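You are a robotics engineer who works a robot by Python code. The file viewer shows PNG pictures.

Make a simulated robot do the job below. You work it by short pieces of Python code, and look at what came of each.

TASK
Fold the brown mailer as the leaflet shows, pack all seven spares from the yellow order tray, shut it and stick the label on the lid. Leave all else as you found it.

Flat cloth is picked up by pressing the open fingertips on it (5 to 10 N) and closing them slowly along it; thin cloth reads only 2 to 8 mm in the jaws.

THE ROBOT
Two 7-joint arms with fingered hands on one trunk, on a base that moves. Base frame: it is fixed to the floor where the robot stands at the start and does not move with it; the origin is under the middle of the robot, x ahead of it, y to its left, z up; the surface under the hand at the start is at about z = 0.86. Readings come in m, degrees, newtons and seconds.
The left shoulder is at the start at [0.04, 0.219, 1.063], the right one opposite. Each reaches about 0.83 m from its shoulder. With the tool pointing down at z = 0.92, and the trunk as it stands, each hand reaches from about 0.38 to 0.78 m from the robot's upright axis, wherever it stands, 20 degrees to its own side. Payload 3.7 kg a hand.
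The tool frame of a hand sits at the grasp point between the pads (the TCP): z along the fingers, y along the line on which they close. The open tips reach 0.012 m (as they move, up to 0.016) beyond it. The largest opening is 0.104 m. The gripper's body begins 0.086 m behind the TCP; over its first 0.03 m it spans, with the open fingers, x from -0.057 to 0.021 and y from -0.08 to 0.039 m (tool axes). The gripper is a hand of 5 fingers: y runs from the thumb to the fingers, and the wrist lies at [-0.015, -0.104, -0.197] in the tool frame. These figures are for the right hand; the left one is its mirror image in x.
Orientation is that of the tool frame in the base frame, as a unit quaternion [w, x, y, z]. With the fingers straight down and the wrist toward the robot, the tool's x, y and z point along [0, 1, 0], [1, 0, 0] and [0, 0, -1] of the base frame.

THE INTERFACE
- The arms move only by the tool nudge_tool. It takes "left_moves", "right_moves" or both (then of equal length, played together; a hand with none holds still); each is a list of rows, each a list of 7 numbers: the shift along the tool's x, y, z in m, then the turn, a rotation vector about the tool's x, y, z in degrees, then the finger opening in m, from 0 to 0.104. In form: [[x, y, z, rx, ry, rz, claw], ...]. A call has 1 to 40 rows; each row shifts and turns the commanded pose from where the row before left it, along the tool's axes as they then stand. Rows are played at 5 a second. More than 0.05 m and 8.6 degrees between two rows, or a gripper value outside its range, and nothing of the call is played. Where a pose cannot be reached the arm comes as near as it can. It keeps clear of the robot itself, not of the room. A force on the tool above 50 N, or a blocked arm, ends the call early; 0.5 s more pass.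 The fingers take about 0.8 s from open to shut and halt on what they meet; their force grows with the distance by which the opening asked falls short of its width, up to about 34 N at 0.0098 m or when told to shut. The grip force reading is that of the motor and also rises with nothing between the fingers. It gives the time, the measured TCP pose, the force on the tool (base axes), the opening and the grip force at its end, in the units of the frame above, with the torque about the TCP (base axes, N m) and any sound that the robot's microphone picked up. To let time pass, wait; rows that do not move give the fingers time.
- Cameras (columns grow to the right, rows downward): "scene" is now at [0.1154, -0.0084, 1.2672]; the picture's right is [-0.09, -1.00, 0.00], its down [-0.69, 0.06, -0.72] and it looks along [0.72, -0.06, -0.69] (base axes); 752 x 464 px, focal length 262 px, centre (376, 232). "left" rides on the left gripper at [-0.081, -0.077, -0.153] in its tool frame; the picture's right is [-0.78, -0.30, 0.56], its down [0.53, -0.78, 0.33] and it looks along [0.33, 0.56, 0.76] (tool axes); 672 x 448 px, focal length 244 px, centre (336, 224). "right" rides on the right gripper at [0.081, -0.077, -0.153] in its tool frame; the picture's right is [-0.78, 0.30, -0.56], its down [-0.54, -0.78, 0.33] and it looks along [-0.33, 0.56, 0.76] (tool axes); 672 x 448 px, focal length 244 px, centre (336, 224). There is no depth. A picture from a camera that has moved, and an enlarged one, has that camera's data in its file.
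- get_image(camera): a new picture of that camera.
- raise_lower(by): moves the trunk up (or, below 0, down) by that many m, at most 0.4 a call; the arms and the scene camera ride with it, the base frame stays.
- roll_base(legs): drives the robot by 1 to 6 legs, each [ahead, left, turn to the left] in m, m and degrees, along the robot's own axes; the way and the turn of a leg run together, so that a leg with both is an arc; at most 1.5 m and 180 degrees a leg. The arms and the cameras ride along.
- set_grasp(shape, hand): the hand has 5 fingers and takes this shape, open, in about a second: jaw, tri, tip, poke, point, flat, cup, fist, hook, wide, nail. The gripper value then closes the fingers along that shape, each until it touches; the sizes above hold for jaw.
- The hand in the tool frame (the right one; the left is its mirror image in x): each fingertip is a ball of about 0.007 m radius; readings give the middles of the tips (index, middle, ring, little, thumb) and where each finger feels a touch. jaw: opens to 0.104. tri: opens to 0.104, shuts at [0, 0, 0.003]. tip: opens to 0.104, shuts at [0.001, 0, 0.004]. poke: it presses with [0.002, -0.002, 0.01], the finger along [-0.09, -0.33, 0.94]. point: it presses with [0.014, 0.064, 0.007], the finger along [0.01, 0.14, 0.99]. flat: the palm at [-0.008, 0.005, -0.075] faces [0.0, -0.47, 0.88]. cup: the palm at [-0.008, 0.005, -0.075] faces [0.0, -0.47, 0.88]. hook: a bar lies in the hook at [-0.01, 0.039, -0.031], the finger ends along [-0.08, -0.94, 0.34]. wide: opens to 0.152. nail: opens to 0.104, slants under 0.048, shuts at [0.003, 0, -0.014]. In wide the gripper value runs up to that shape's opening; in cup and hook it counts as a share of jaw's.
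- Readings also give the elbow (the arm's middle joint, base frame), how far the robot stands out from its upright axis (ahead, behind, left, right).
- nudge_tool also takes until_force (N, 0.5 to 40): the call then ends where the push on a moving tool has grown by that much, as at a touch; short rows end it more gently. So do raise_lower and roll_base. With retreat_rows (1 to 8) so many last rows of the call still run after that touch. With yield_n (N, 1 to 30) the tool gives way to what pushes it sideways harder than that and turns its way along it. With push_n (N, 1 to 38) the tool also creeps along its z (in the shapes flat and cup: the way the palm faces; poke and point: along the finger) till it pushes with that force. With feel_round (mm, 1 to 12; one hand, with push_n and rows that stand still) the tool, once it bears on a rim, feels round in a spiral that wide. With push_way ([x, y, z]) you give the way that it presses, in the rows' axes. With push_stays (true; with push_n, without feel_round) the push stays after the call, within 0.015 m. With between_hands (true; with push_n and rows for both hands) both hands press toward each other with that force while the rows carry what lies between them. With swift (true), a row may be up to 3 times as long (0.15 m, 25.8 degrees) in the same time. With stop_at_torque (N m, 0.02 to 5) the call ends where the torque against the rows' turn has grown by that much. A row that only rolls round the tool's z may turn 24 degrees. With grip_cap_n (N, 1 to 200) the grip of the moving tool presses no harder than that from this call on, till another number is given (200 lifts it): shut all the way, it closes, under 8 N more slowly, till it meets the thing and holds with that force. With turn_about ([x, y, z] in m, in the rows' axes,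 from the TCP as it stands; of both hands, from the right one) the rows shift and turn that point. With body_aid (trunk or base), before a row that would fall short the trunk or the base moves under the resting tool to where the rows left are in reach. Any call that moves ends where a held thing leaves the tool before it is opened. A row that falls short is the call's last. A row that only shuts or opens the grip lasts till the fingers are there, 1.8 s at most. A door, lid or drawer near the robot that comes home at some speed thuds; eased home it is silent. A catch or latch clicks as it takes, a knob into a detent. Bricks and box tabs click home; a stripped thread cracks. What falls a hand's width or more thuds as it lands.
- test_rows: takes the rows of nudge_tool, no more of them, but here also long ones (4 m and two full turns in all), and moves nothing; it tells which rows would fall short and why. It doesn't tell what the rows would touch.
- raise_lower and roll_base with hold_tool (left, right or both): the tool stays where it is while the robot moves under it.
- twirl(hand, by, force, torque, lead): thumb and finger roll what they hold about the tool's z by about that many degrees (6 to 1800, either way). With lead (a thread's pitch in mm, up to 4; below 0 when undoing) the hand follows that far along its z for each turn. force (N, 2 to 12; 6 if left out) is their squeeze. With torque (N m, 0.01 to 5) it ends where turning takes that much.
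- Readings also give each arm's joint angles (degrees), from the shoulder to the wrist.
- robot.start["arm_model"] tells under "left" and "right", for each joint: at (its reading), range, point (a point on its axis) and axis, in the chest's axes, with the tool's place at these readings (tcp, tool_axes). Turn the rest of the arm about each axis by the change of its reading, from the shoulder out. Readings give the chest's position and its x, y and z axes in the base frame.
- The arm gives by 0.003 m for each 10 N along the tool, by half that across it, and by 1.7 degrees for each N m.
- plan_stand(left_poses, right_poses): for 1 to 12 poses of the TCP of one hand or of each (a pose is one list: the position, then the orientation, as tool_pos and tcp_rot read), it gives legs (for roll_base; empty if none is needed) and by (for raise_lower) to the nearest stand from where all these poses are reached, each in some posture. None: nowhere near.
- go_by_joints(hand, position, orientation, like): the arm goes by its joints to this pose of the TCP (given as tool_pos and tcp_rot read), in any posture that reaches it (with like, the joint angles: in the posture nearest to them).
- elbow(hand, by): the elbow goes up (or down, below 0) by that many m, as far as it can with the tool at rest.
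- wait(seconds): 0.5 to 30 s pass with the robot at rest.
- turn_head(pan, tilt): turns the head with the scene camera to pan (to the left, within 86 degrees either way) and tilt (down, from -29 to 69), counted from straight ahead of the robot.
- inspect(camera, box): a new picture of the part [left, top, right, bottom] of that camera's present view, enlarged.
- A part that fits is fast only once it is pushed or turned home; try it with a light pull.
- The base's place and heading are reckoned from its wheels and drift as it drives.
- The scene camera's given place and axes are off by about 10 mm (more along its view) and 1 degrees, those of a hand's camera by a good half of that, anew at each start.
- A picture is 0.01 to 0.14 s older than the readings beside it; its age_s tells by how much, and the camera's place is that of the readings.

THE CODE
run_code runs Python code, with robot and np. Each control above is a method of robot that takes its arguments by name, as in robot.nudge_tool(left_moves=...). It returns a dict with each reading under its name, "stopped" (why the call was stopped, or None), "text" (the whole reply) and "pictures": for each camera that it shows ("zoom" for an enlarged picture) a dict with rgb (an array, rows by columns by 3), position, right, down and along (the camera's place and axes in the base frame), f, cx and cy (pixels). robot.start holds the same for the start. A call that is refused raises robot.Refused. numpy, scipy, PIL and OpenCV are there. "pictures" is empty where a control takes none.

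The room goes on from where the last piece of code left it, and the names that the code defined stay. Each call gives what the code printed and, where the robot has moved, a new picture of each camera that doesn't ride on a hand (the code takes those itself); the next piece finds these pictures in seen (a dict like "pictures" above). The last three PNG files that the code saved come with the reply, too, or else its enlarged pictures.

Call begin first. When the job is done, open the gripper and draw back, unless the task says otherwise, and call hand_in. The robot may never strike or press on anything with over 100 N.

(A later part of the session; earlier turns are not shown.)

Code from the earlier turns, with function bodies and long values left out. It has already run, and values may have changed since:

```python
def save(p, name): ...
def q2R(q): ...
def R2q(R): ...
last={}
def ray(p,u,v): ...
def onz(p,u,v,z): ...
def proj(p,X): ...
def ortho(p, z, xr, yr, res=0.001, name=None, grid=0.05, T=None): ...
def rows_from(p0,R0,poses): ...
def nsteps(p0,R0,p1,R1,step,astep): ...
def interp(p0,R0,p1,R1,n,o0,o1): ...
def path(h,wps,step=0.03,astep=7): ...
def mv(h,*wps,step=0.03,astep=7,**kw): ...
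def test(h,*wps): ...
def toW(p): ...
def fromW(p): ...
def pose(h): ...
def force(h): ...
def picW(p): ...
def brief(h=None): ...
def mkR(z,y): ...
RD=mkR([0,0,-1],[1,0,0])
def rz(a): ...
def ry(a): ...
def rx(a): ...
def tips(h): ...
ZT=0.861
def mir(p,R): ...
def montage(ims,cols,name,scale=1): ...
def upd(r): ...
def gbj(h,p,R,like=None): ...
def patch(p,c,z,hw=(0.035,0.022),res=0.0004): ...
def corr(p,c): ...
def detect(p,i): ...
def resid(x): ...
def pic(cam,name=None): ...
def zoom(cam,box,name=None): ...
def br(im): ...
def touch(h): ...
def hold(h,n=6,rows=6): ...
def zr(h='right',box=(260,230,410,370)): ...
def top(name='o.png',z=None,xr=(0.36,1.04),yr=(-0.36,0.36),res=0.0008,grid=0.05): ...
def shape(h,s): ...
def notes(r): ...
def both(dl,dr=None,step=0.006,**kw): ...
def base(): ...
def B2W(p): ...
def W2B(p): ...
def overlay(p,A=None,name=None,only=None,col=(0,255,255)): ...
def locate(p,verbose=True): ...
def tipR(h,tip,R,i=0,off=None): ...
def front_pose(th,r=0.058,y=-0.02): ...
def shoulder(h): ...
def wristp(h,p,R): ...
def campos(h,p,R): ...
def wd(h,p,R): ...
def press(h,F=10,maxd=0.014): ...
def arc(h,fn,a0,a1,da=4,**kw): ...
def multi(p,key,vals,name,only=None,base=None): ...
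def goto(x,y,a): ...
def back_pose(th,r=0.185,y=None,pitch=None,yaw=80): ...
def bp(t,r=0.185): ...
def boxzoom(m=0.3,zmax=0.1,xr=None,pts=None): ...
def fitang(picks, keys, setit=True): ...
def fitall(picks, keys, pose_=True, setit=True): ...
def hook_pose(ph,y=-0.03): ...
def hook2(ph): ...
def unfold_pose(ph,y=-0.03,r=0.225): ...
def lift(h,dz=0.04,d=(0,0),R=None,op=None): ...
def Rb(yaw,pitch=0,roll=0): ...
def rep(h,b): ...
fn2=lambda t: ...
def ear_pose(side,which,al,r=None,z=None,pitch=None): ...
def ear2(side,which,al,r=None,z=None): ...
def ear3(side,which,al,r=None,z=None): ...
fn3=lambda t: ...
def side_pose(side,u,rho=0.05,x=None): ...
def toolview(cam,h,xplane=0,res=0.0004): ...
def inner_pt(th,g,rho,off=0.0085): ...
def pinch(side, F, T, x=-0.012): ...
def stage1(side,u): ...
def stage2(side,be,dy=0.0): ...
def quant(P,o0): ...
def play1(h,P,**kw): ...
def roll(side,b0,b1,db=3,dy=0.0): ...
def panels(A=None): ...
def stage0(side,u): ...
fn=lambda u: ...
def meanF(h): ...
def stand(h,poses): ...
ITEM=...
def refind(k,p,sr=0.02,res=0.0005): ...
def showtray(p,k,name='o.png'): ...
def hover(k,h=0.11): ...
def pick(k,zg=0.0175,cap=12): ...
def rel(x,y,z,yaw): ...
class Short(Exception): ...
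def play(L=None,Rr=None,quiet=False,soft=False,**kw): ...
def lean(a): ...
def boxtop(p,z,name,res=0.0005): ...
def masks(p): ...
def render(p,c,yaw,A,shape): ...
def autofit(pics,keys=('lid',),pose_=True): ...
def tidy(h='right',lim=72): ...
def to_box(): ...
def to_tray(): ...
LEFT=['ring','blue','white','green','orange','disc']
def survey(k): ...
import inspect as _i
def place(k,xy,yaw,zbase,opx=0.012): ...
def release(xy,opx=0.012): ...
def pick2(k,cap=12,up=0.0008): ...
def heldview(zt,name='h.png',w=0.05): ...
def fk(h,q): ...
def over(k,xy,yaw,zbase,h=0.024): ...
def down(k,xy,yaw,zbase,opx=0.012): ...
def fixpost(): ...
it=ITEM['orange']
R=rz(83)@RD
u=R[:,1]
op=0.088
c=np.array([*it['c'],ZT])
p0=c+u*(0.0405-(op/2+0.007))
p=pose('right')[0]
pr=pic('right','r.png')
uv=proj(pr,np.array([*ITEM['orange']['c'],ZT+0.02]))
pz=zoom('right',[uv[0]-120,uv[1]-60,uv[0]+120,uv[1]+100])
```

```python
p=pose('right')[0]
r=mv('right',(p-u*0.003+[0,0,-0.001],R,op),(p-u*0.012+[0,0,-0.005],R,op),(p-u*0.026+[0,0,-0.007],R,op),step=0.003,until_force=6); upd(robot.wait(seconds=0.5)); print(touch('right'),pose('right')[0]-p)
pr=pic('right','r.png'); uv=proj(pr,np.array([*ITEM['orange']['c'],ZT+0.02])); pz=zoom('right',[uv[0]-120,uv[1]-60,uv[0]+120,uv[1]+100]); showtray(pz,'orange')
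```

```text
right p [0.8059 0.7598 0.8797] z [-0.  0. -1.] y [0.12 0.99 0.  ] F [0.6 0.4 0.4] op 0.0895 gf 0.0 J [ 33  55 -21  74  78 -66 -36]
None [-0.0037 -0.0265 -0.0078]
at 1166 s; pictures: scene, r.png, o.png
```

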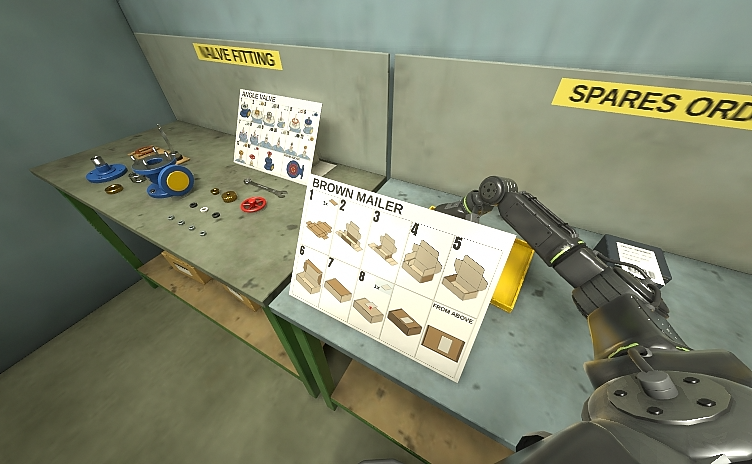

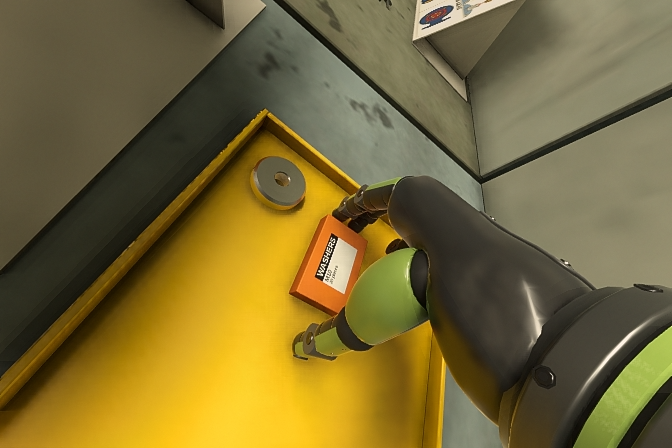

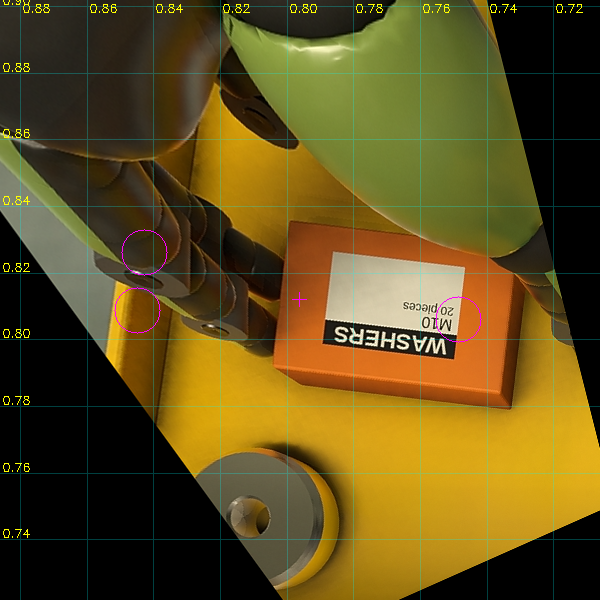

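```python
it['c']=np.array([0.809,0.7655]); p=np.array([*it['c'],ZT+0.0175])
mv('right',(p,R,op),step=0.004,quiet=True); upd(robot.wait(seconds=0.5))
p,R=pose('right'); r=play1('right',[(p,R,0.0)]*2,grip_cap_n=12); upd(robot.wait(seconds=0.5)); brief('right'); print(touch('right'))
it['zg']=pose('right')[0][2]-ZT; print(it['zg'])
r=mv('right',(p+[0,0,0.03],R,0),step=0.008,quiet=True); print(r['stopped'])
r=mv('right',(p+[0,0,0.09],R,0),step=0.02); print(meanF('right'),touch('right')); heldview(-0.001)
pr=pic('right','r.png')
```

```text
right p [0.8093 0.7667 0.8788] z [-0.  0. -1.] y [0.12 0.99 0.  ] F [-0.2  0.9 -0.4] op 0.0646 gf 11.8 J [ 35  54 -21  72  77 -66 -36]
[[0.0094, 0.0329, 0.0041], [-0.0094, 0.0332, 0.0043], None, None, [0.0005, -0.0367, 0.0028]]
0.017800000000000038
None
right p [0.8096 0.767  0.9686] z [-0.  0. -1.] y [0.12 0.99 0.  ] F [-0.  -0.6 -1.9] op 0.0646 gf 11.9 J [ 44  57 -21  76  78 -76 -30]
[ 0.17  0.01 -0.88] [[0.0099, 0.0327, 0.004], [-0.0099, 0.0331, 0.0051], None, None, [0.0, -0.0374, 0.0029]]
at 1174 s; pictures: scene, h.png, r.png
```

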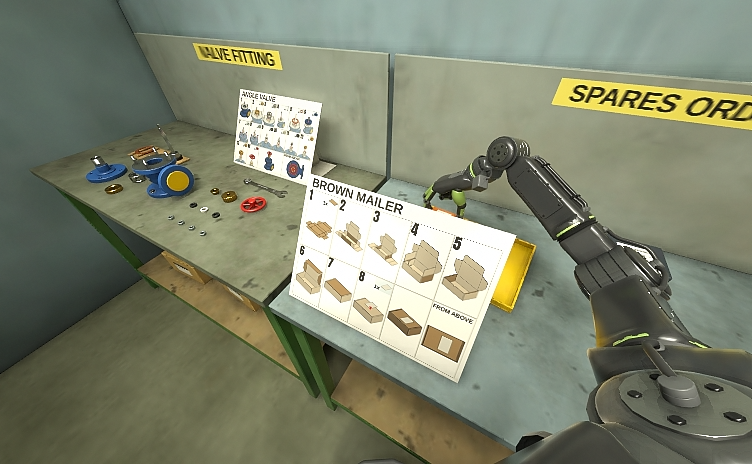

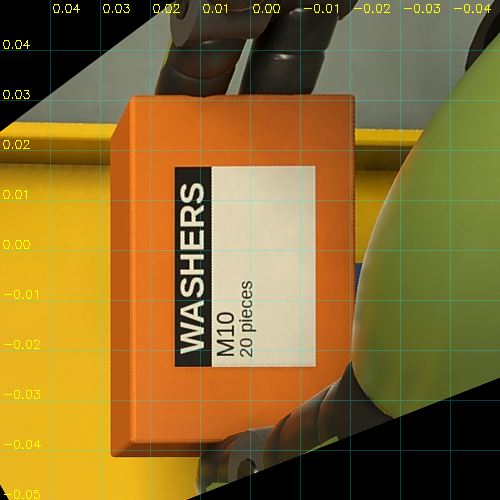

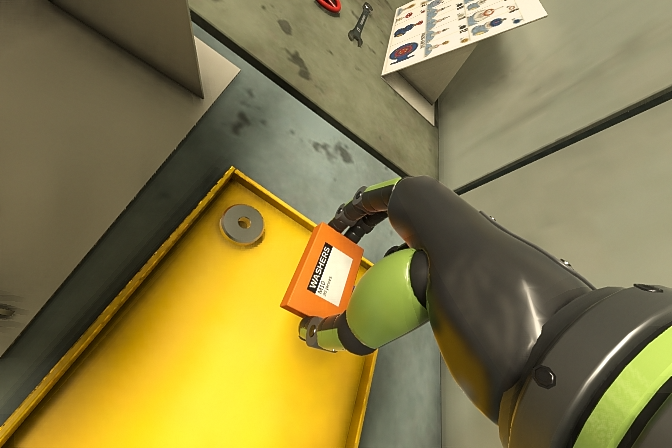

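```python
to_box(); fixpost(); print(touch('right'))
xy=(0.007,-0.059); R=Rb(0)
wps=[(B2W([xy[0]-0.04,xy[1],0.17]),R),(B2W([*xy,0.125]),R),(B2W([*xy,0.025]),R)]
test('right',*wps)
if last['right_joint angles'][1]<80:
    over('orange',xy,0,0.0155,h=0.02); brief('right'); pr=pic('right','r.png'); boxtop(pr,0.0155,'o.png');
```

```text
base [-0.0418  0.5723 -0.3   ] None
base [-0.0469  0.1367 -0.3   ] None
base [ 0.0051  0.1274 -0.2   ] None
right p [ 0.428  -0.142   1.1207] z [-0. -0. -1.] y [ 0.87  0.49 -0.  ] F [ 0.   0.2 -1. ] op 0.0641 gf 11.8 J [ 65  67 -34 119  86 -88  17]
fit [ 0.5169 -0.0209] -3.58 {'lid': -1.4}
[[0.0091, 0.0329, 0.0039], [-0.0085, 0.0337, 0.0044], None, None, [-0.0007, -0.0361, 0.0035]]
every row is in reach
right fingertips at the last pose, as now bent (base frame): [[0.589, -0.113, 0.884], [0.591, -0.13, 0.884], [0.551, -0.152, 0.953], [0.55, -0.164, 0.959], [0.51, -0.132, 0.885]]
[ 0.007  -0.0585  0.05  ] None
right p [ 0.5203 -0.0797  0.9135] z [ 0.01  0.   -1.  ] y [ 1.   -0.06  0.01] F [ 0.4 -0.3 -1. ] op 0.0659 gf 11.9 J [ 51  47 -57 111  35 -80  58]
at 1193 s; pictures: scene, r.png, o.png
```

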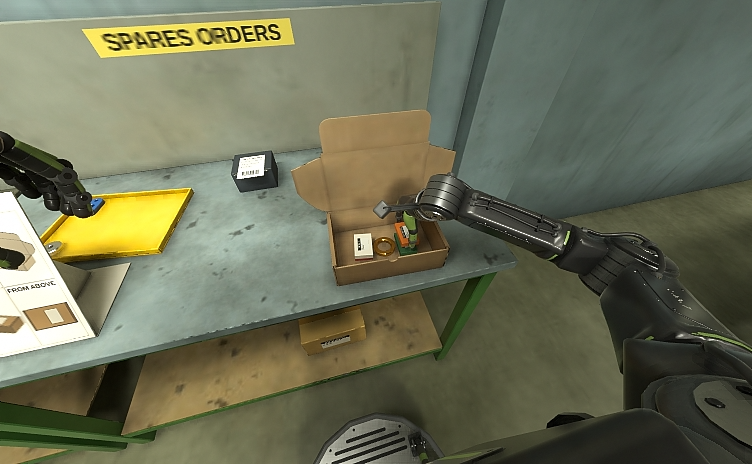

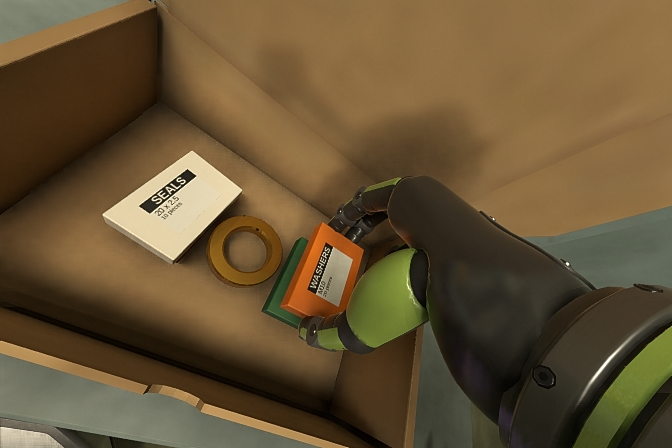

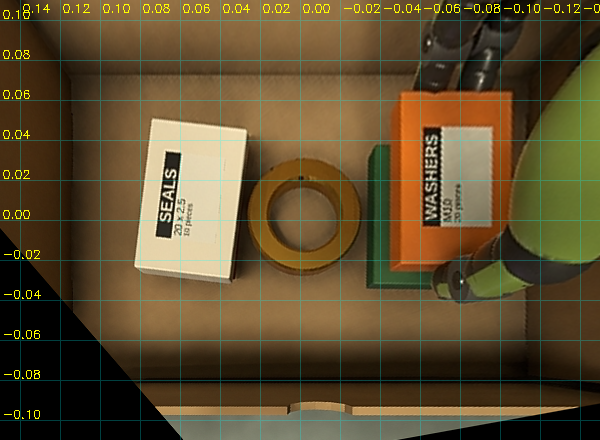

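```python
ok=down('orange',(0.0065,-0.0605),0,0.0155,opx=0.014); print(ok)
if ok: LEFT.remove('orange')
pr=pic('right','r.png'); boxtop(pr,0.031,'o.png');
```

```text
right p [ 0.5201 -0.0799  0.8909] z [-0. -0. -1.] y [ 1.   -0.06 -0.  ] F [ 0.4 -0.2  0.5] op 0.0657 gf 11.4 J [ 49  46 -58 109  33 -78  58]
STOPPED stopped in row 7 (right hand): the force on the tool changed by as much as was asked; the commanded pose now lies on the row's line, as far along as the tool got
at [ 0.0069 -0.0588  0.0274] expected z 0.028800000000000037 [-0.32  0.1   0.7 ]
None
None [-0.17 -0.03  0.04] None
right p [ 0.4686 -0.107   1.0543] z [-0. -0. -1.] y [ 1.   -0.06 -0.  ] F [-0.6  0.4 -1. ] op 0.0809 gf 0.1 J [ 63  54 -46 124  54 -98  56]
True
at 1202 s; pictures: scene, r.png, o.png
```

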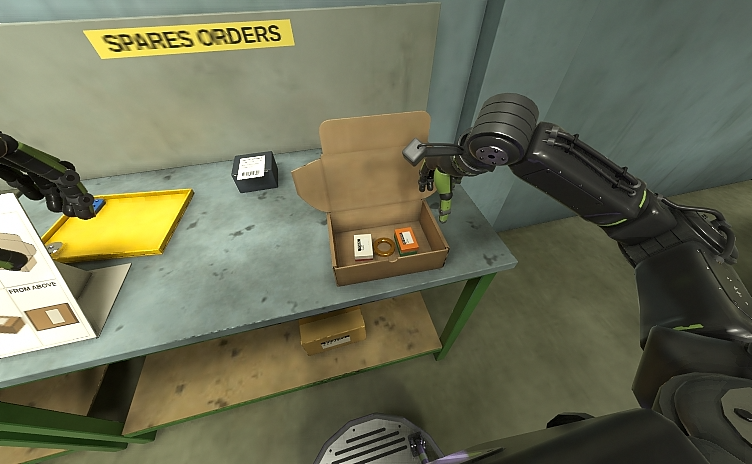

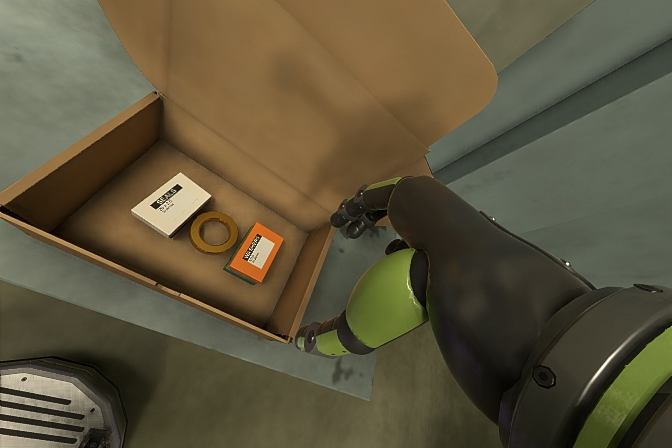

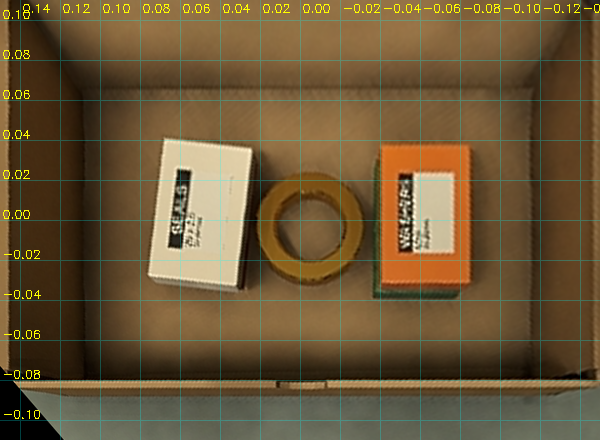

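```python
to_tray(); brief('right'); ITEM['orange']['c']=np.array([0.8118,0.796]); pr=pic('right','r.png')
for k in LEFT: ITEM[k]['c']=refind(k,pr)[0]
showtray(pr,'disc'); ps=pic('scene','s.png'); print(ITEM['disc'],ITEM['blue'])
```

```text
base [-0.0433  0.3033 -0.6   ] None
base [-0.0399  0.5837 52.9   ] None
base [ 0.1377  0.5979 52.1   ] None
right p [0.819  0.6306 1.0201] z [-0.  0. -1.] y [0.17 0.99 0.  ] F [ 0.4  0.1 -0.7] op 0.0714 gf 0.1 J [ 37  88 -32  84 110 -64 -38]
elbow [ 14.  80.   0.  84. 100. -72. -35.] [0.6011 0.3318 1.1557]
right p [0.8208 0.6309 1.019 ] z [-0.  0. -1.] y [0.17 0.99 0.  ] F [-0.3  0.5  0.3] op 0.0714 gf 0.0 J [ 15  80   0  84 100 -73 -35]
blue match 0.6 shift [-0.0045  0.005 ]
disc match 0.57 shift [-0.003  0.006]
{'c': array([0.7425, 0.8215]), 'yaw': 85, 'w': 0.042, 'top': 0.012} {'c': array([0.8935, 0.785 ]), 'yaw': 82, 'w': 0.038, 'top': 0.015}
at 1221 s; pictures: scene, r.png, o.png, s.png
```

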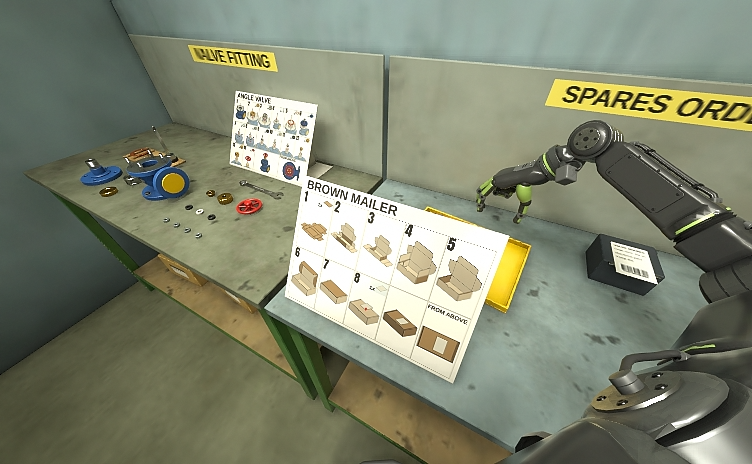

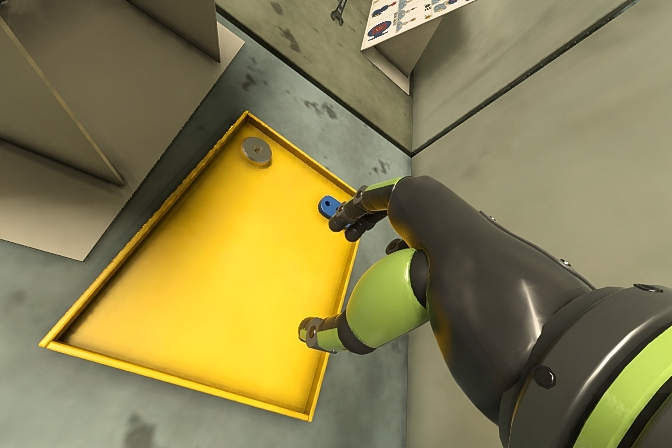

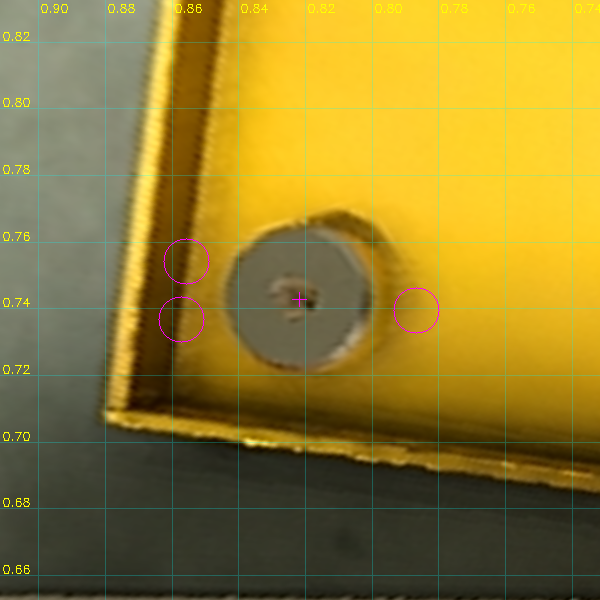

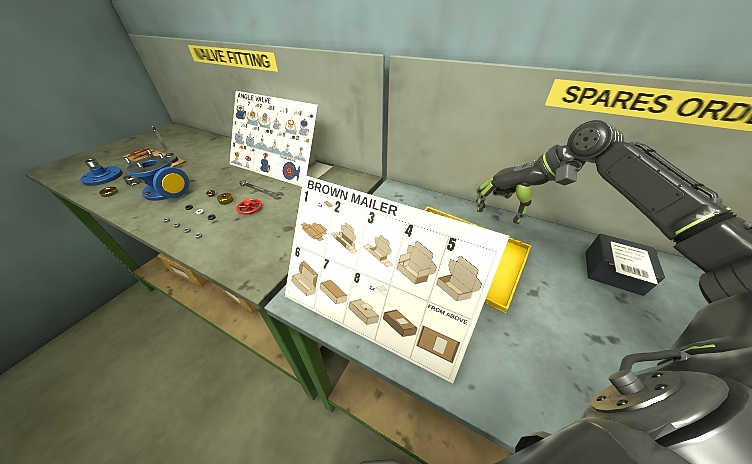

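```python
corner=onz(ps,(509,235),1.125); corner2=onz(ps,(307,177),1.125); print(corner,corner2)
def armclear(h='right'):
    e=toW(last[h+'_elbow']); w=wristp(h,*pose(h)); S=[e+(w-e)*s for s in np.linspace(0,1,21)]
    edge=[corner+(np.array([0.455,0.62,0.865])-corner)*s for s in np.linspace(0,1,15)]+[corner+(corner2-corner)*s for s in np.linspace(0,1,15)]+[corner+(np.array([0.64,0.62,0.865])-corner)*s for s in np.linspace(0,0.5,8)]
    d=min(np.linalg.norm(a-b) for a in S for b in edge); cp=campos(h,*pose(h))
    print('forearm axis to leaflet',round(d,3),'camera',round(min(np.linalg.norm(cp-b) for b in edge),3),'elbow',e,'wrist',w)
armclear()
R=rz(90)@RD
mv('right',([0.80,0.79,0.95],R,0.058),step=0.02); armclear()
mv('right',([0.765,0.81,0.935],R,0.058),step=0.015); upd(robot.wait(seconds=0.5)); armclear()
ITEM['disc'].update(yaw=88,op=0.058,top=0.014)
pr=pic('right','r.png'); uv=proj(pr,np.array([*ITEM['disc']['c'],ZT+0.014])); pz=zoom('right',[uv[0]-100,uv[1]-80,uv[0]+100,uv[1]+60]); showtray(pz,'disc')
```

```text
Traceback (most recent call last):
  File "code160", line 1, in <module>
    corner=onz(ps,(509,235),1.125); corner2=onz(ps,(307,177),1.125); print(corner,corner2)
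TypeError: onz() missing 1 required positional argument: 'z'
at 1221 s; pictures: none, as the robot has not moved
```

```python
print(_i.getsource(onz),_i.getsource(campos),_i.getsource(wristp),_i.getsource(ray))
corner=onz(ps,509,235,1.125); corner2=onz(ps,307,177,1.125); print(corner,corner2)
def armclear(h='right'):
    e=toW(last[h+'_elbow']); w=wristp(h,*pose(h)); S=[e+(w-e)*s for s in np.linspace(0,1,21)]
    edge=[corner+(np.array([0.455,0.62,0.865])-corner)*s for s in np.linspace(0,1,15)]+[corner+(corner2-corner)*s for s in np.linspace(0,1,15)]+[corner+(np.array([0.64,0.62,0.865])-corner)*s for s in np.linspace(0,0.5,8)]
    d=min(np.linalg.norm(a-b) for a in S for b in edge); cp=campos(h,*pose(h))
    print('forearm axis to leaflet',round(d,3),'camera',round(min(np.linalg.norm(cp-b) for b in edge),3),'elbow',e,'wrist',w); return d
armclear()
R=rz(90)@RD
mv('right',([0.80,0.79,0.95],R,0.058),step=0.02); d=armclear()
if d>0.10:
    mv('right',([0.765,0.81,0.935],R,0.058),step=0.015); upd(robot.wait(seconds=0.5)); armclear()
ITEM['disc'].update(yaw=88,op=0.058,top=0.014)
pr=pic('right','r.png'); uv=proj(pr,np.array([*ITEM['disc']['c'],ZT+0.014])); pz=zoom('right',[uv[0]-100,uv[1]-80,uv[0]+100,uv[1]+60]); showtray(pz,'disc')
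```

```text
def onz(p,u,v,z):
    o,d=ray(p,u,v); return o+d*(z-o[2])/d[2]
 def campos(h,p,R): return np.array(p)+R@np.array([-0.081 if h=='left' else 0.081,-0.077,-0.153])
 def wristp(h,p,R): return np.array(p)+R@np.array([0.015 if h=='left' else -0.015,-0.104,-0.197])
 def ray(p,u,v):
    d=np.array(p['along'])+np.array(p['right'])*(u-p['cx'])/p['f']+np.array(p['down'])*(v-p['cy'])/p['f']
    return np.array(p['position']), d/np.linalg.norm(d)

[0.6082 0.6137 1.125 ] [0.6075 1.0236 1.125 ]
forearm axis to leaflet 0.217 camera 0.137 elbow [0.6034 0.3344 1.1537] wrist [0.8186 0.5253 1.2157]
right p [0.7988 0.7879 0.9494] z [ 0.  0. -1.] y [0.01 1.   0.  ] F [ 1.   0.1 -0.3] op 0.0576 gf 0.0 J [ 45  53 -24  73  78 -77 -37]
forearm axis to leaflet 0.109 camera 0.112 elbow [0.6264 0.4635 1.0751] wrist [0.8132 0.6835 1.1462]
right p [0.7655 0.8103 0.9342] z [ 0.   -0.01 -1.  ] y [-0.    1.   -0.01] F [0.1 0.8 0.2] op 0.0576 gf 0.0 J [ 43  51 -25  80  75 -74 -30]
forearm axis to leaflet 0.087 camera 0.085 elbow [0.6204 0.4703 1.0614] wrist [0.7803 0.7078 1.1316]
at 1225 s; pictures: scene, r.png, o.png
```

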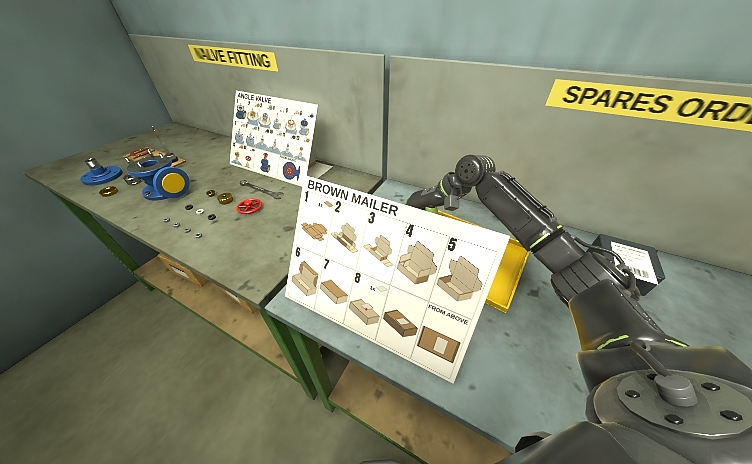

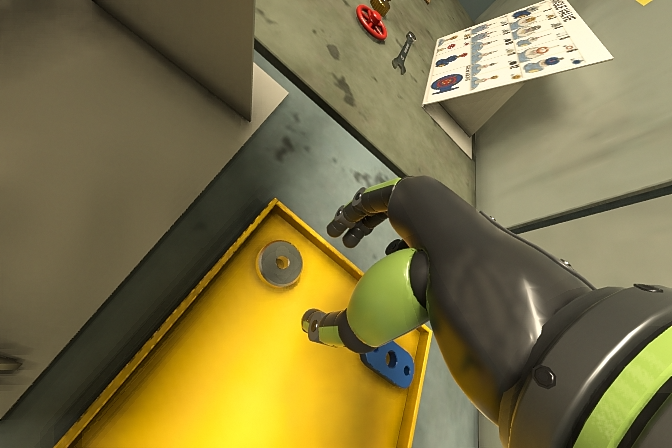

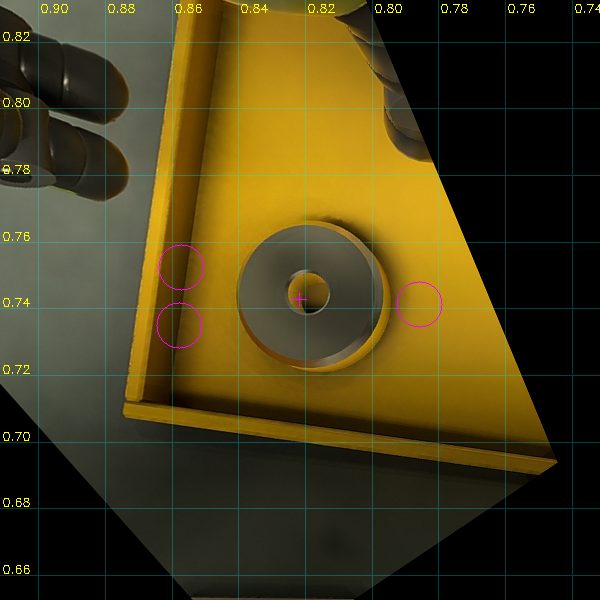

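```python
ITEM['disc'].update(c=np.array([0.7445,0.8195]),yaw=86,op=0.056,dy=-0.005)
p,R,op=hover('disc',0.05); mv('right',(p,R,op),step=0.01,quiet=True); upd(robot.wait(seconds=0.5)); d=armclear()
if d>0.072: print(pick2('disc',cap=12)); armclear()
heldview(0.001); pic('right','r.png');
```

```text
forearm axis to leaflet 0.073 camera 0.079 elbow [0.6089 0.4566 1.0503] wrist [0.7519 0.7096 1.1085]
touch at 0.02080000000000004 err [ 0.0011 -0.0003  0.0108] [None, [-0.0088, 0.0477, 0.0006], None, None, None] [ 0.08 -1.52  0.82]
right p [0.7454 0.8146 0.8826] z [ 0.  0. -1.] y [0.08 1.   0.  ] F [ 0.5 -0.5  2.6] op 0.0372 gf 4.8 J [ 34  50 -25  84  70 -66 -24]
[[0.0086, 0.0227, 0.008], [-0.007, 0.0219, 0.0081], None, None, [-0.0004, -0.0175, 0.0067]]
stopped in row 4 (right hand): the held thing left the tool; the commanded pose is now the measured one [-0.11  0.15  0.43] 0.0062 None
True
forearm axis to leaflet 0.071 camera 0.095 elbow [0.6054 0.4527 1.0419] wrist [0.7505 0.7094 1.0889]
at 1236 s; pictures: scene, h.png, r.png
```

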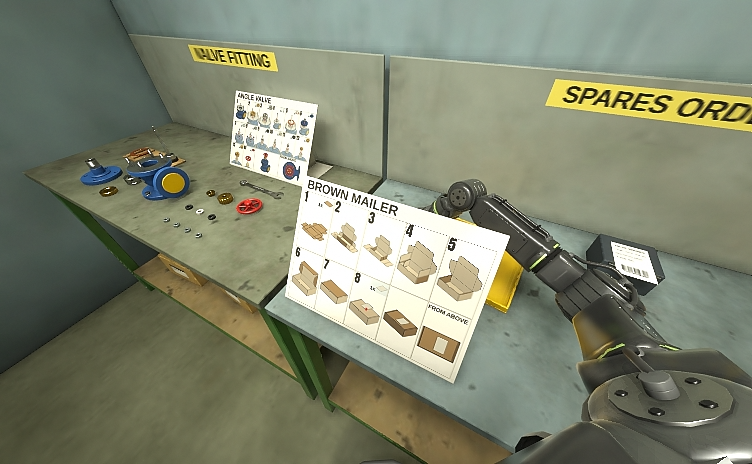

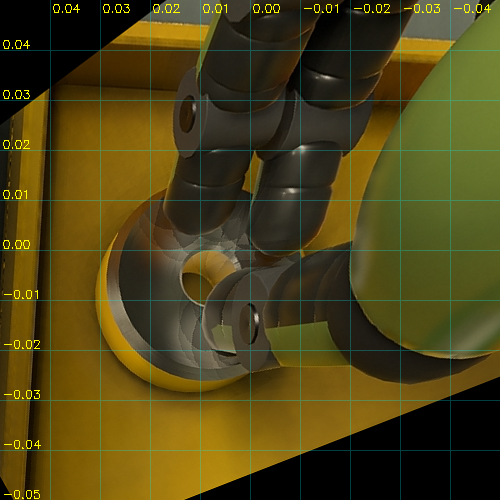

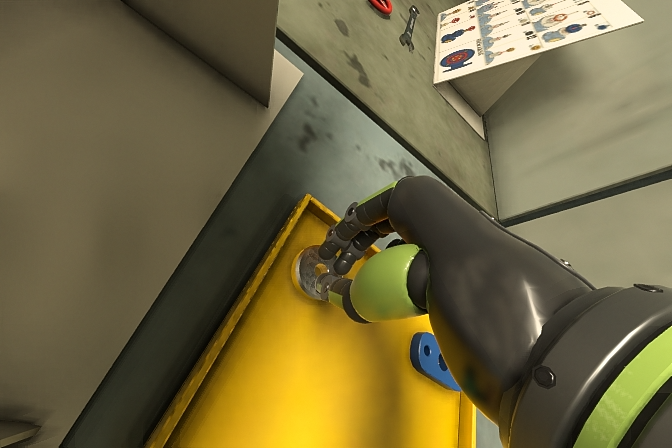

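```python
p,R=pose('right'); mv('right',(p+[0,0,0.012],R,0.006),(p+[0.005,0,0.025],R,0.056),step=0.008,quiet=True); upd(robot.wait(seconds=0.5)); brief('right')
pr=pic('right','r.png'); uv=proj(pr,np.array([*ITEM['disc']['c'],ZT+0.014])); pz=zoom('right',[uv[0]-100,uv[1]-80,uv[0]+100,uv[1]+60]); showtray(pz,'disc'); armclear()
```

```text
right p [0.7477 0.815  0.9155] z [ 0. -0. -1.] y [ 0.08  1.   -0.  ] F [0.9 0.6 0.5] op 0.0534 gf 0.1 J [ 38  51 -25  85  71 -70 -22]
forearm axis to leaflet 0.076 camera 0.079 elbow [0.6152 0.4606 1.0475] wrist [0.7543 0.7102 1.1125]
at 1238 s; pictures: scene, r.png, o.png
```

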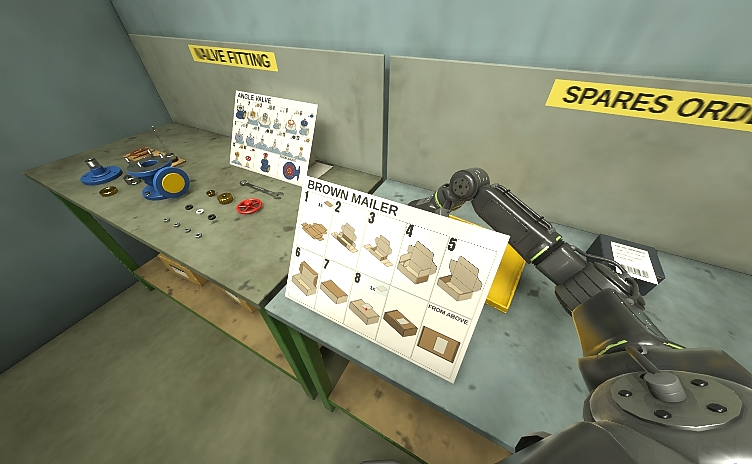

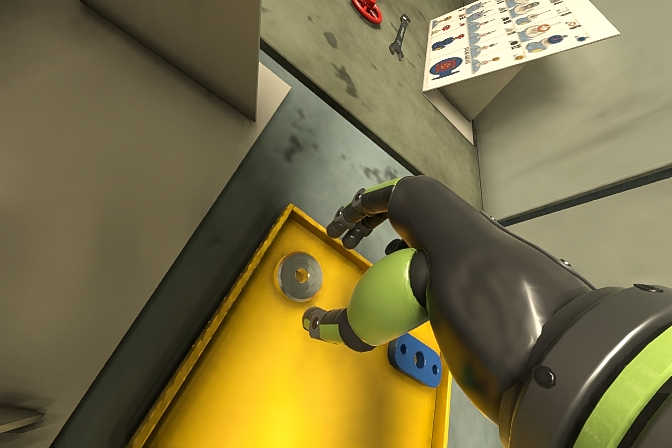

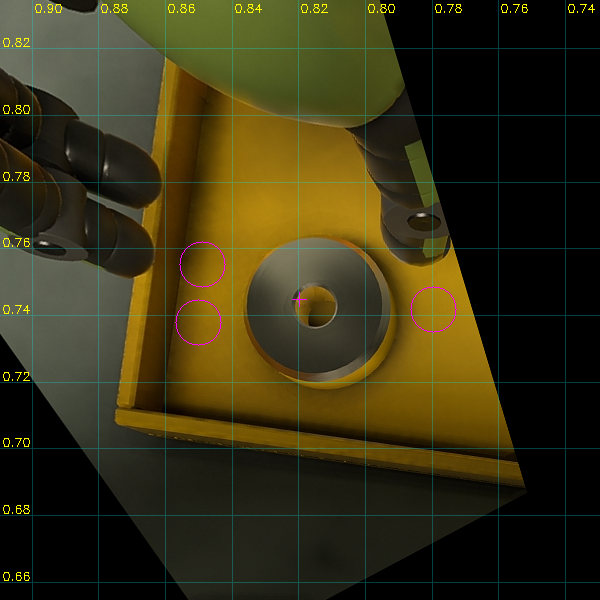

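```python
it=ITEM['disc']; it.update(c=np.array([0.7425,0.8148]),yaw=90,dy=0); R=rz(90)@RD; u=R[:,1]; op=0.088
c=np.array([*it['c'],ZT]); p0=c+u*(0.0285-(op/2+0.007))
mv('right',(p0+[0,0,0.045],R,op),step=0.01,quiet=True); upd(robot.wait(seconds=0.5)); armclear()
mv('right',(p0+[0,0,0.032],R,op),step=0.005,quiet=True); upd(robot.wait(seconds=0.5)); print('err',pose('right')[0]-p0,tips('right')[:2]-c)
r=mv('right',(p0+[0,0,0.0175],R,op),step=0.003,until_force=2); print(pose('right')[0]-p0,touch('right'),meanF('right')); armclear()
p=pose('right')[0]
if p[2]-ZT<0.022:
    r=mv('right',([p[0],p[1]-0.006,ZT+0.0175],R,op),([p[0]+0.004,p[1]-0.03,ZT+0.0175],R,op),step=0.004,until_force=5); upd(robot.wait(seconds=0.5)); print(touch('right'))
pr=pic('right','r.png'); uv=proj(pr,np.array([*ITEM['disc']['c'],ZT+0.014])); pz=zoom('right',[uv[0]-100,uv[1]-50,uv[0]+100,uv[1]+90]); showtray(pz,'disc')
```

```text
forearm axis to leaflet 0.087 camera 0.087 elbow [0.6078 0.4365 1.0519] wrist [0.76   0.6878 1.1035]
err [0.0002 0.0001 0.0313] [[-0.0095  0.0292  0.0268]
 [ 0.0094  0.0288  0.0275]]
right p [0.7422 0.7918 0.8791] z [-0. -0. -1.] y [ 0.01  1.   -0.  ] F [-0.1  0.9  0.1] op 0.0879 gf 0.1 J [ 31  53 -23  85  75 -66 -30]
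[-0.0003 -0.0005  0.0181] None [-0.04  0.54 -0.11]
forearm axis to leaflet 0.083 camera 0.108 elbow [0.6049 0.4361 1.0406] wrist [0.7571 0.688  1.0763]
right p [0.7468 0.7625 0.8768] z [ 0.  0. -1.] y [-0.  1.  0.] F [-1.   0.3  1.3] op 0.0877 gf 0.0 J [ 26  57 -20  87  79 -65 -33]
[[0.0075, 0.046, 0.0046], None, None, None, None]
at 1245 s; pictures: scene, r.png, o.png
```

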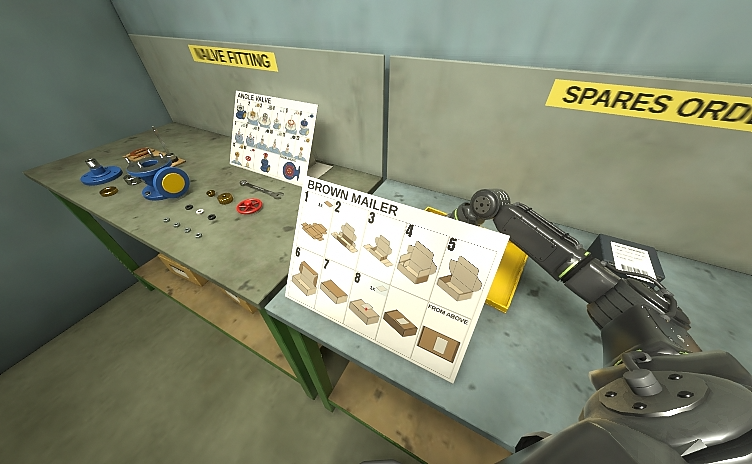

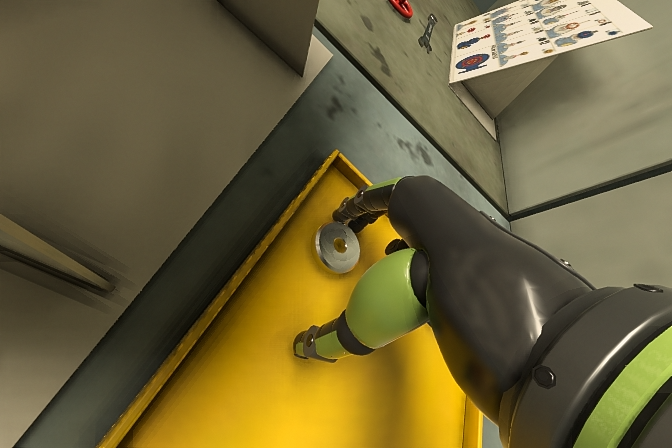

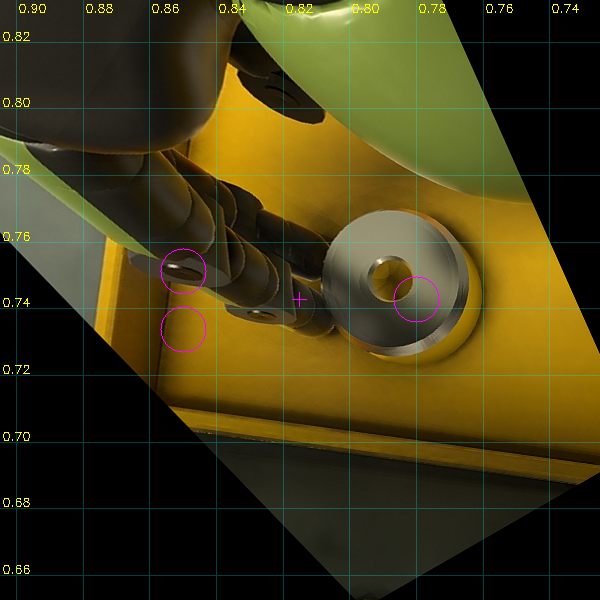

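```python
it['c']=np.array([0.748,0.787]); c=np.array([*it['c'],ZT])
mv('right',(pose('right')[0]+[0,0.003,0.003],R,0.088),(c+[0,0,0.02],R,0.075),(c+[0,0,0.02],R,0.06),step=0.005,quiet=True); upd(robot.wait(seconds=0.5)); print(pose('right')[0]-c,touch('right')); armclear()
r=mv('right',(c+[0,0,0.010],R,0.06),step=0.003,until_force=2,quiet=True); p=pose('right')[0]; print('touch',p-c,touch('right'))
if p[2]-ZT<0.0175:
    p=p+[0,0,0.0008]; play1('right',[(p,R,0.06),(p,R,0.0),(p,R,0.0)],grip_cap_n=12); upd(robot.wait(seconds=0.5)); brief('right'); print(touch('right')); it['zg']=pose('right')[0][2]-ZT
    r=mv('right',(p+[0,0,0.015],R,0),step=0.005,quiet=True); upd(robot.wait(seconds=1.5)); print(r['stopped'],meanF('right'),last['right_opening'],touch('right'))
heldview(0.001);
```

```text
[-0.0004  0.0005  0.0217] None
forearm axis to leaflet 0.088 camera 0.105 elbow [0.6059 0.4319 1.0431] wrist [0.7627 0.6828 1.0793]
touch [-0.0014 -0.0012  0.0156] [None, [-0.0129, 0.0367, 0.0115], None, None, None]
right p [0.7461 0.7877 0.8781] z [ 0. -0. -1.] y [ 0.  1. -0.] F [0.  0.1 0. ] op 0.0379 gf 11.9 J [ 31  53 -23  84  76 -66 -32]
[[0.008, 0.0205, 0.0045], [-0.0072, 0.0206, 0.0039], None, None, [0.0, -0.0231, 0.0029]]
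None [-0.25 -0.07 -1.34] 0.0358 [[0.0084, 0.0202, 0.0047], [-0.007, 0.0206, 0.0034], None, None, [-0.0003, -0.0226, 0.0037]]
at 1255 s; pictures: scene, h.png
```

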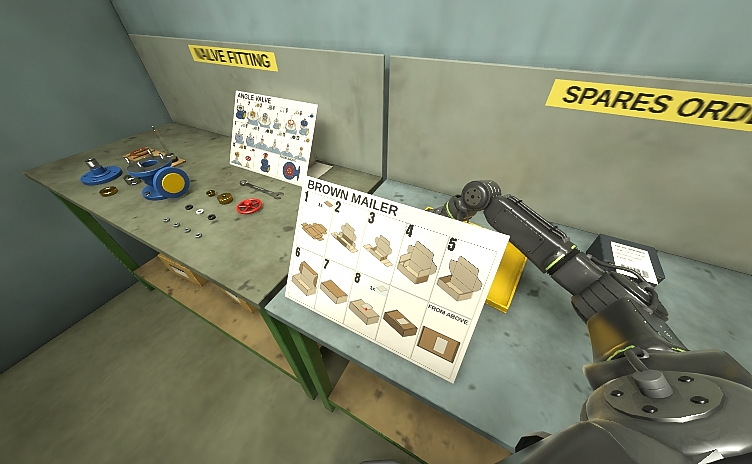

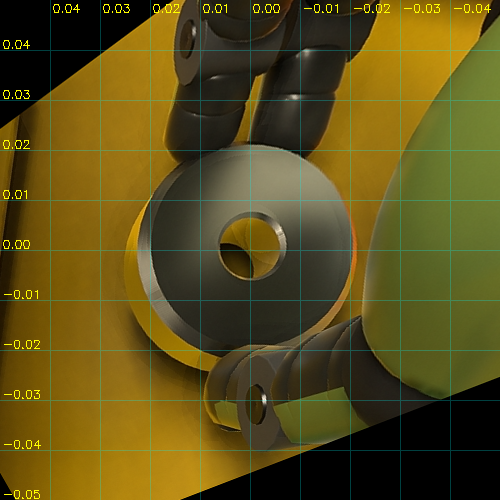

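```python
mv('right',([0.78,0.76,0.925],R,0),([0.81,0.70,0.98],rz(85)@RD,0),step=0.015); print(touch('right'))
to_box(); fixpost(); print(touch('right'),last['right_opening'])
xy=(0.004,-0.003); R=Rb(0)
wps=[(B2W([xy[0]-0.04,xy[1],0.17]),R),(B2W([*xy,0.125]),R),(B2W([*xy,0.02]),R)]
test('right',*wps)
if last['right_joint angles'][1]<80:
    over('disc',xy,0,0.011,h=0.028); brief('right'); pr=pic('right','r.png'); boxtop(pr,0.011,'o.png');
```

```text
right p [0.8099 0.7011 0.9781] z [-0.  0. -1.] y [0.08 1.   0.  ] F [-0.  -0.1 -1.7] op 0.0358 gf 12.3 J [ 34  66 -14  81  87 -77 -36]
[[0.008, 0.0198, 0.0044], [-0.0071, 0.0204, 0.0044], None, None, [0.0004, -0.023, 0.0033]]
base [-0.0386  0.5703  0.6   ] None
base [-0.0469  0.1371 -0.6   ] None
  >> heard: thud, thud, thud
base [ 0.0043  0.1346 -0.2   ] stopped in leg 2: the held thing left the tool; the commanded pose is now the measured one
right p [ 0.429  -0.1376  1.1197] z [-0.   -0.01 -1.  ] y [ 0.87  0.5  -0.  ] F [-0.9  0.4 -0.1] op 0.0 gf 11.8 J [ 64  67 -34 119  85 -88  16]
fit [ 0.5197 -0.0191] -3.26 {'lid': -1.2}
None 0.0
every row is in reach
right fingertips at the last pose, as now bent (base frame): [[0.546, -0.06, 0.879], [0.547, -0.079, 0.88], [0.543, -0.094, 0.948], [0.543, -0.106, 0.953], [0.542, -0.069, 0.881]]
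[ 0.004  -0.0049  0.0502] None
right p [ 0.5234 -0.0242  0.9137] z [-0.    0.01 -1.  ] y [ 1.   -0.06 -0.  ] F [-1.3  0.6  0.4] op 0.0 gf 12.0 J [ 54  39 -61 109  33 -84  61]
at 1281 s; pictures: scene, r.png, o.png
```

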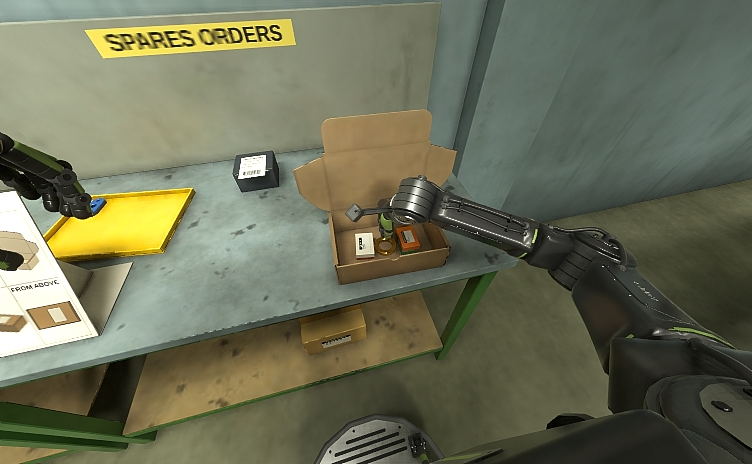

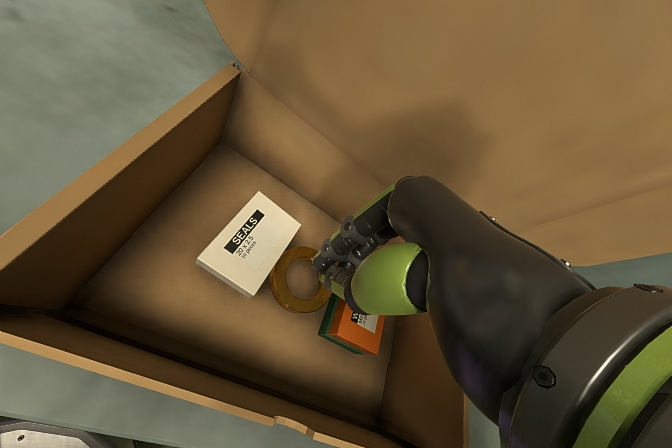

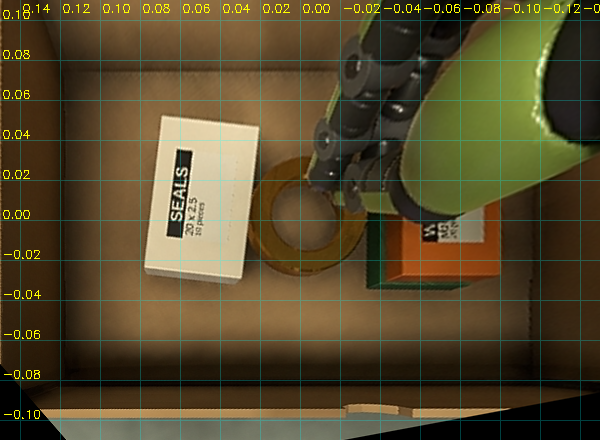

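```python
R=Rb(0); mv('right',(B2W([0.0,-0.005,0.125]),R,0.0),(B2W([-0.05,-0.04,0.19]),R,0.06),rel(0.40,-0.30,1.15,25),step=0.025); tidy()
upd(robot.turn_head(pan=-10,tilt=69)); s1=pic('scene','s1.png')
upd(robot.turn_head(pan=-70,tilt=60)); s2=pic('scene','s2.png')
pr=pic('right','r.png')
```

```text
right p [ 0.4044 -0.1664  1.1495] z [ 0.01 -0.   -1.  ] y [0.91 0.42 0.  ] F [-0.1  0.1 -0.6] op 0.0606 gf 0.0 J [ 65  72 -28 120  90 -91  19]
elbow [  54.   60.  -10.  121.   83. -105.   18.] [ 0.1808 -0.3616  1.1217]
at 1290 s; pictures: scene, s1.png, s2.png, r.png
```

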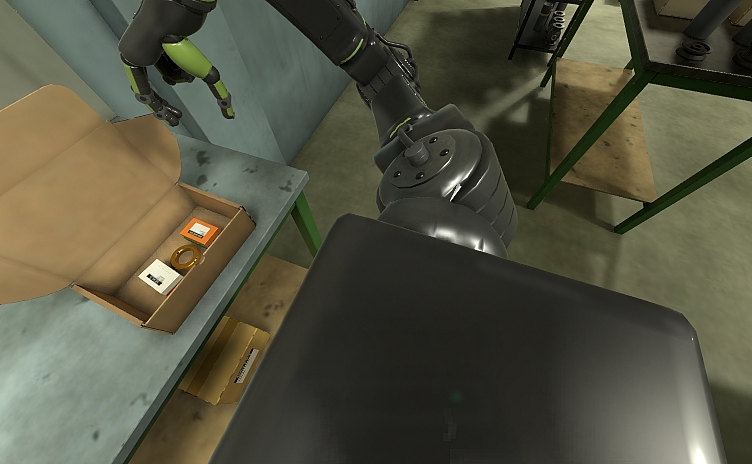

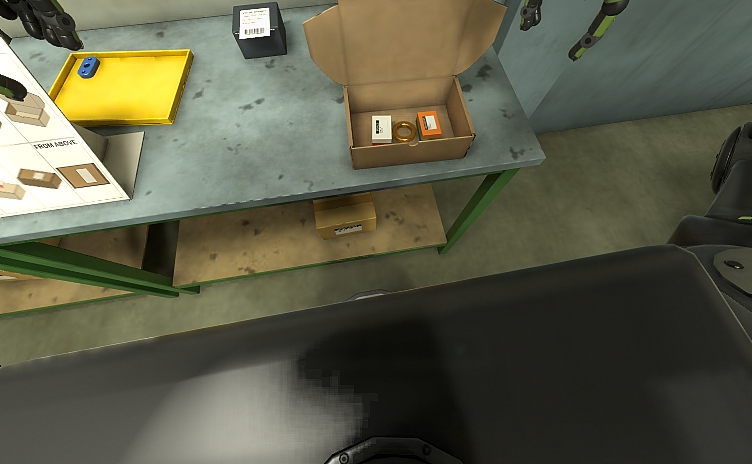

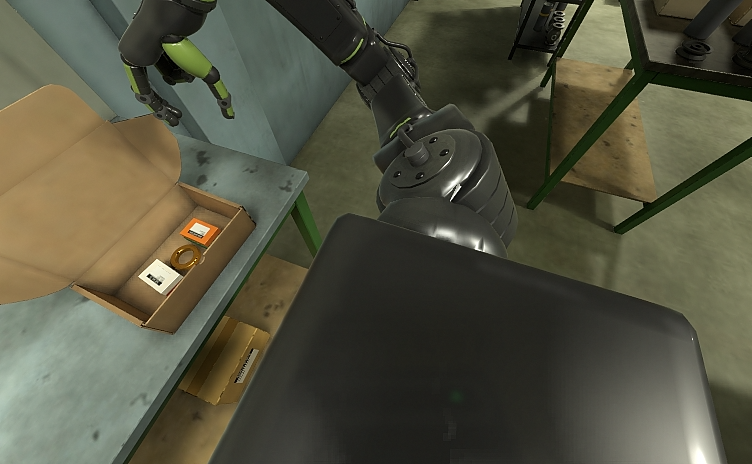

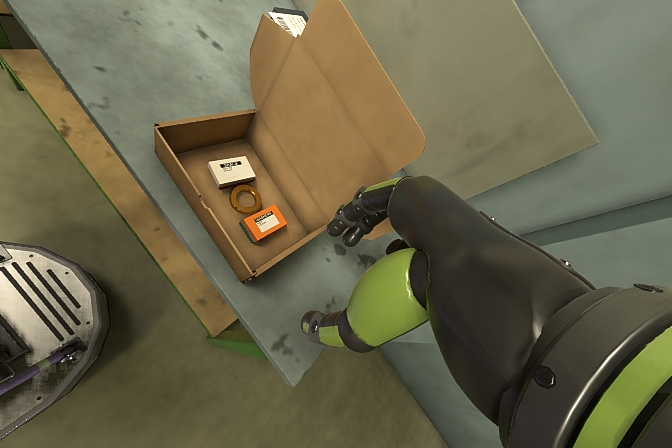

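```python
upd(robot.turn_head(pan=-86,tilt=30)); s3=pic('scene','s1.png')
upd(robot.turn_head(pan=75,tilt=40)); s4=pic('scene','s2.png')
pl=pic('left','l.png')
upd(robot.turn_head(pan=-35,tilt=45));
```

```text
at 1297 s; pictures: scene, s1.png, s2.png, l.png
```

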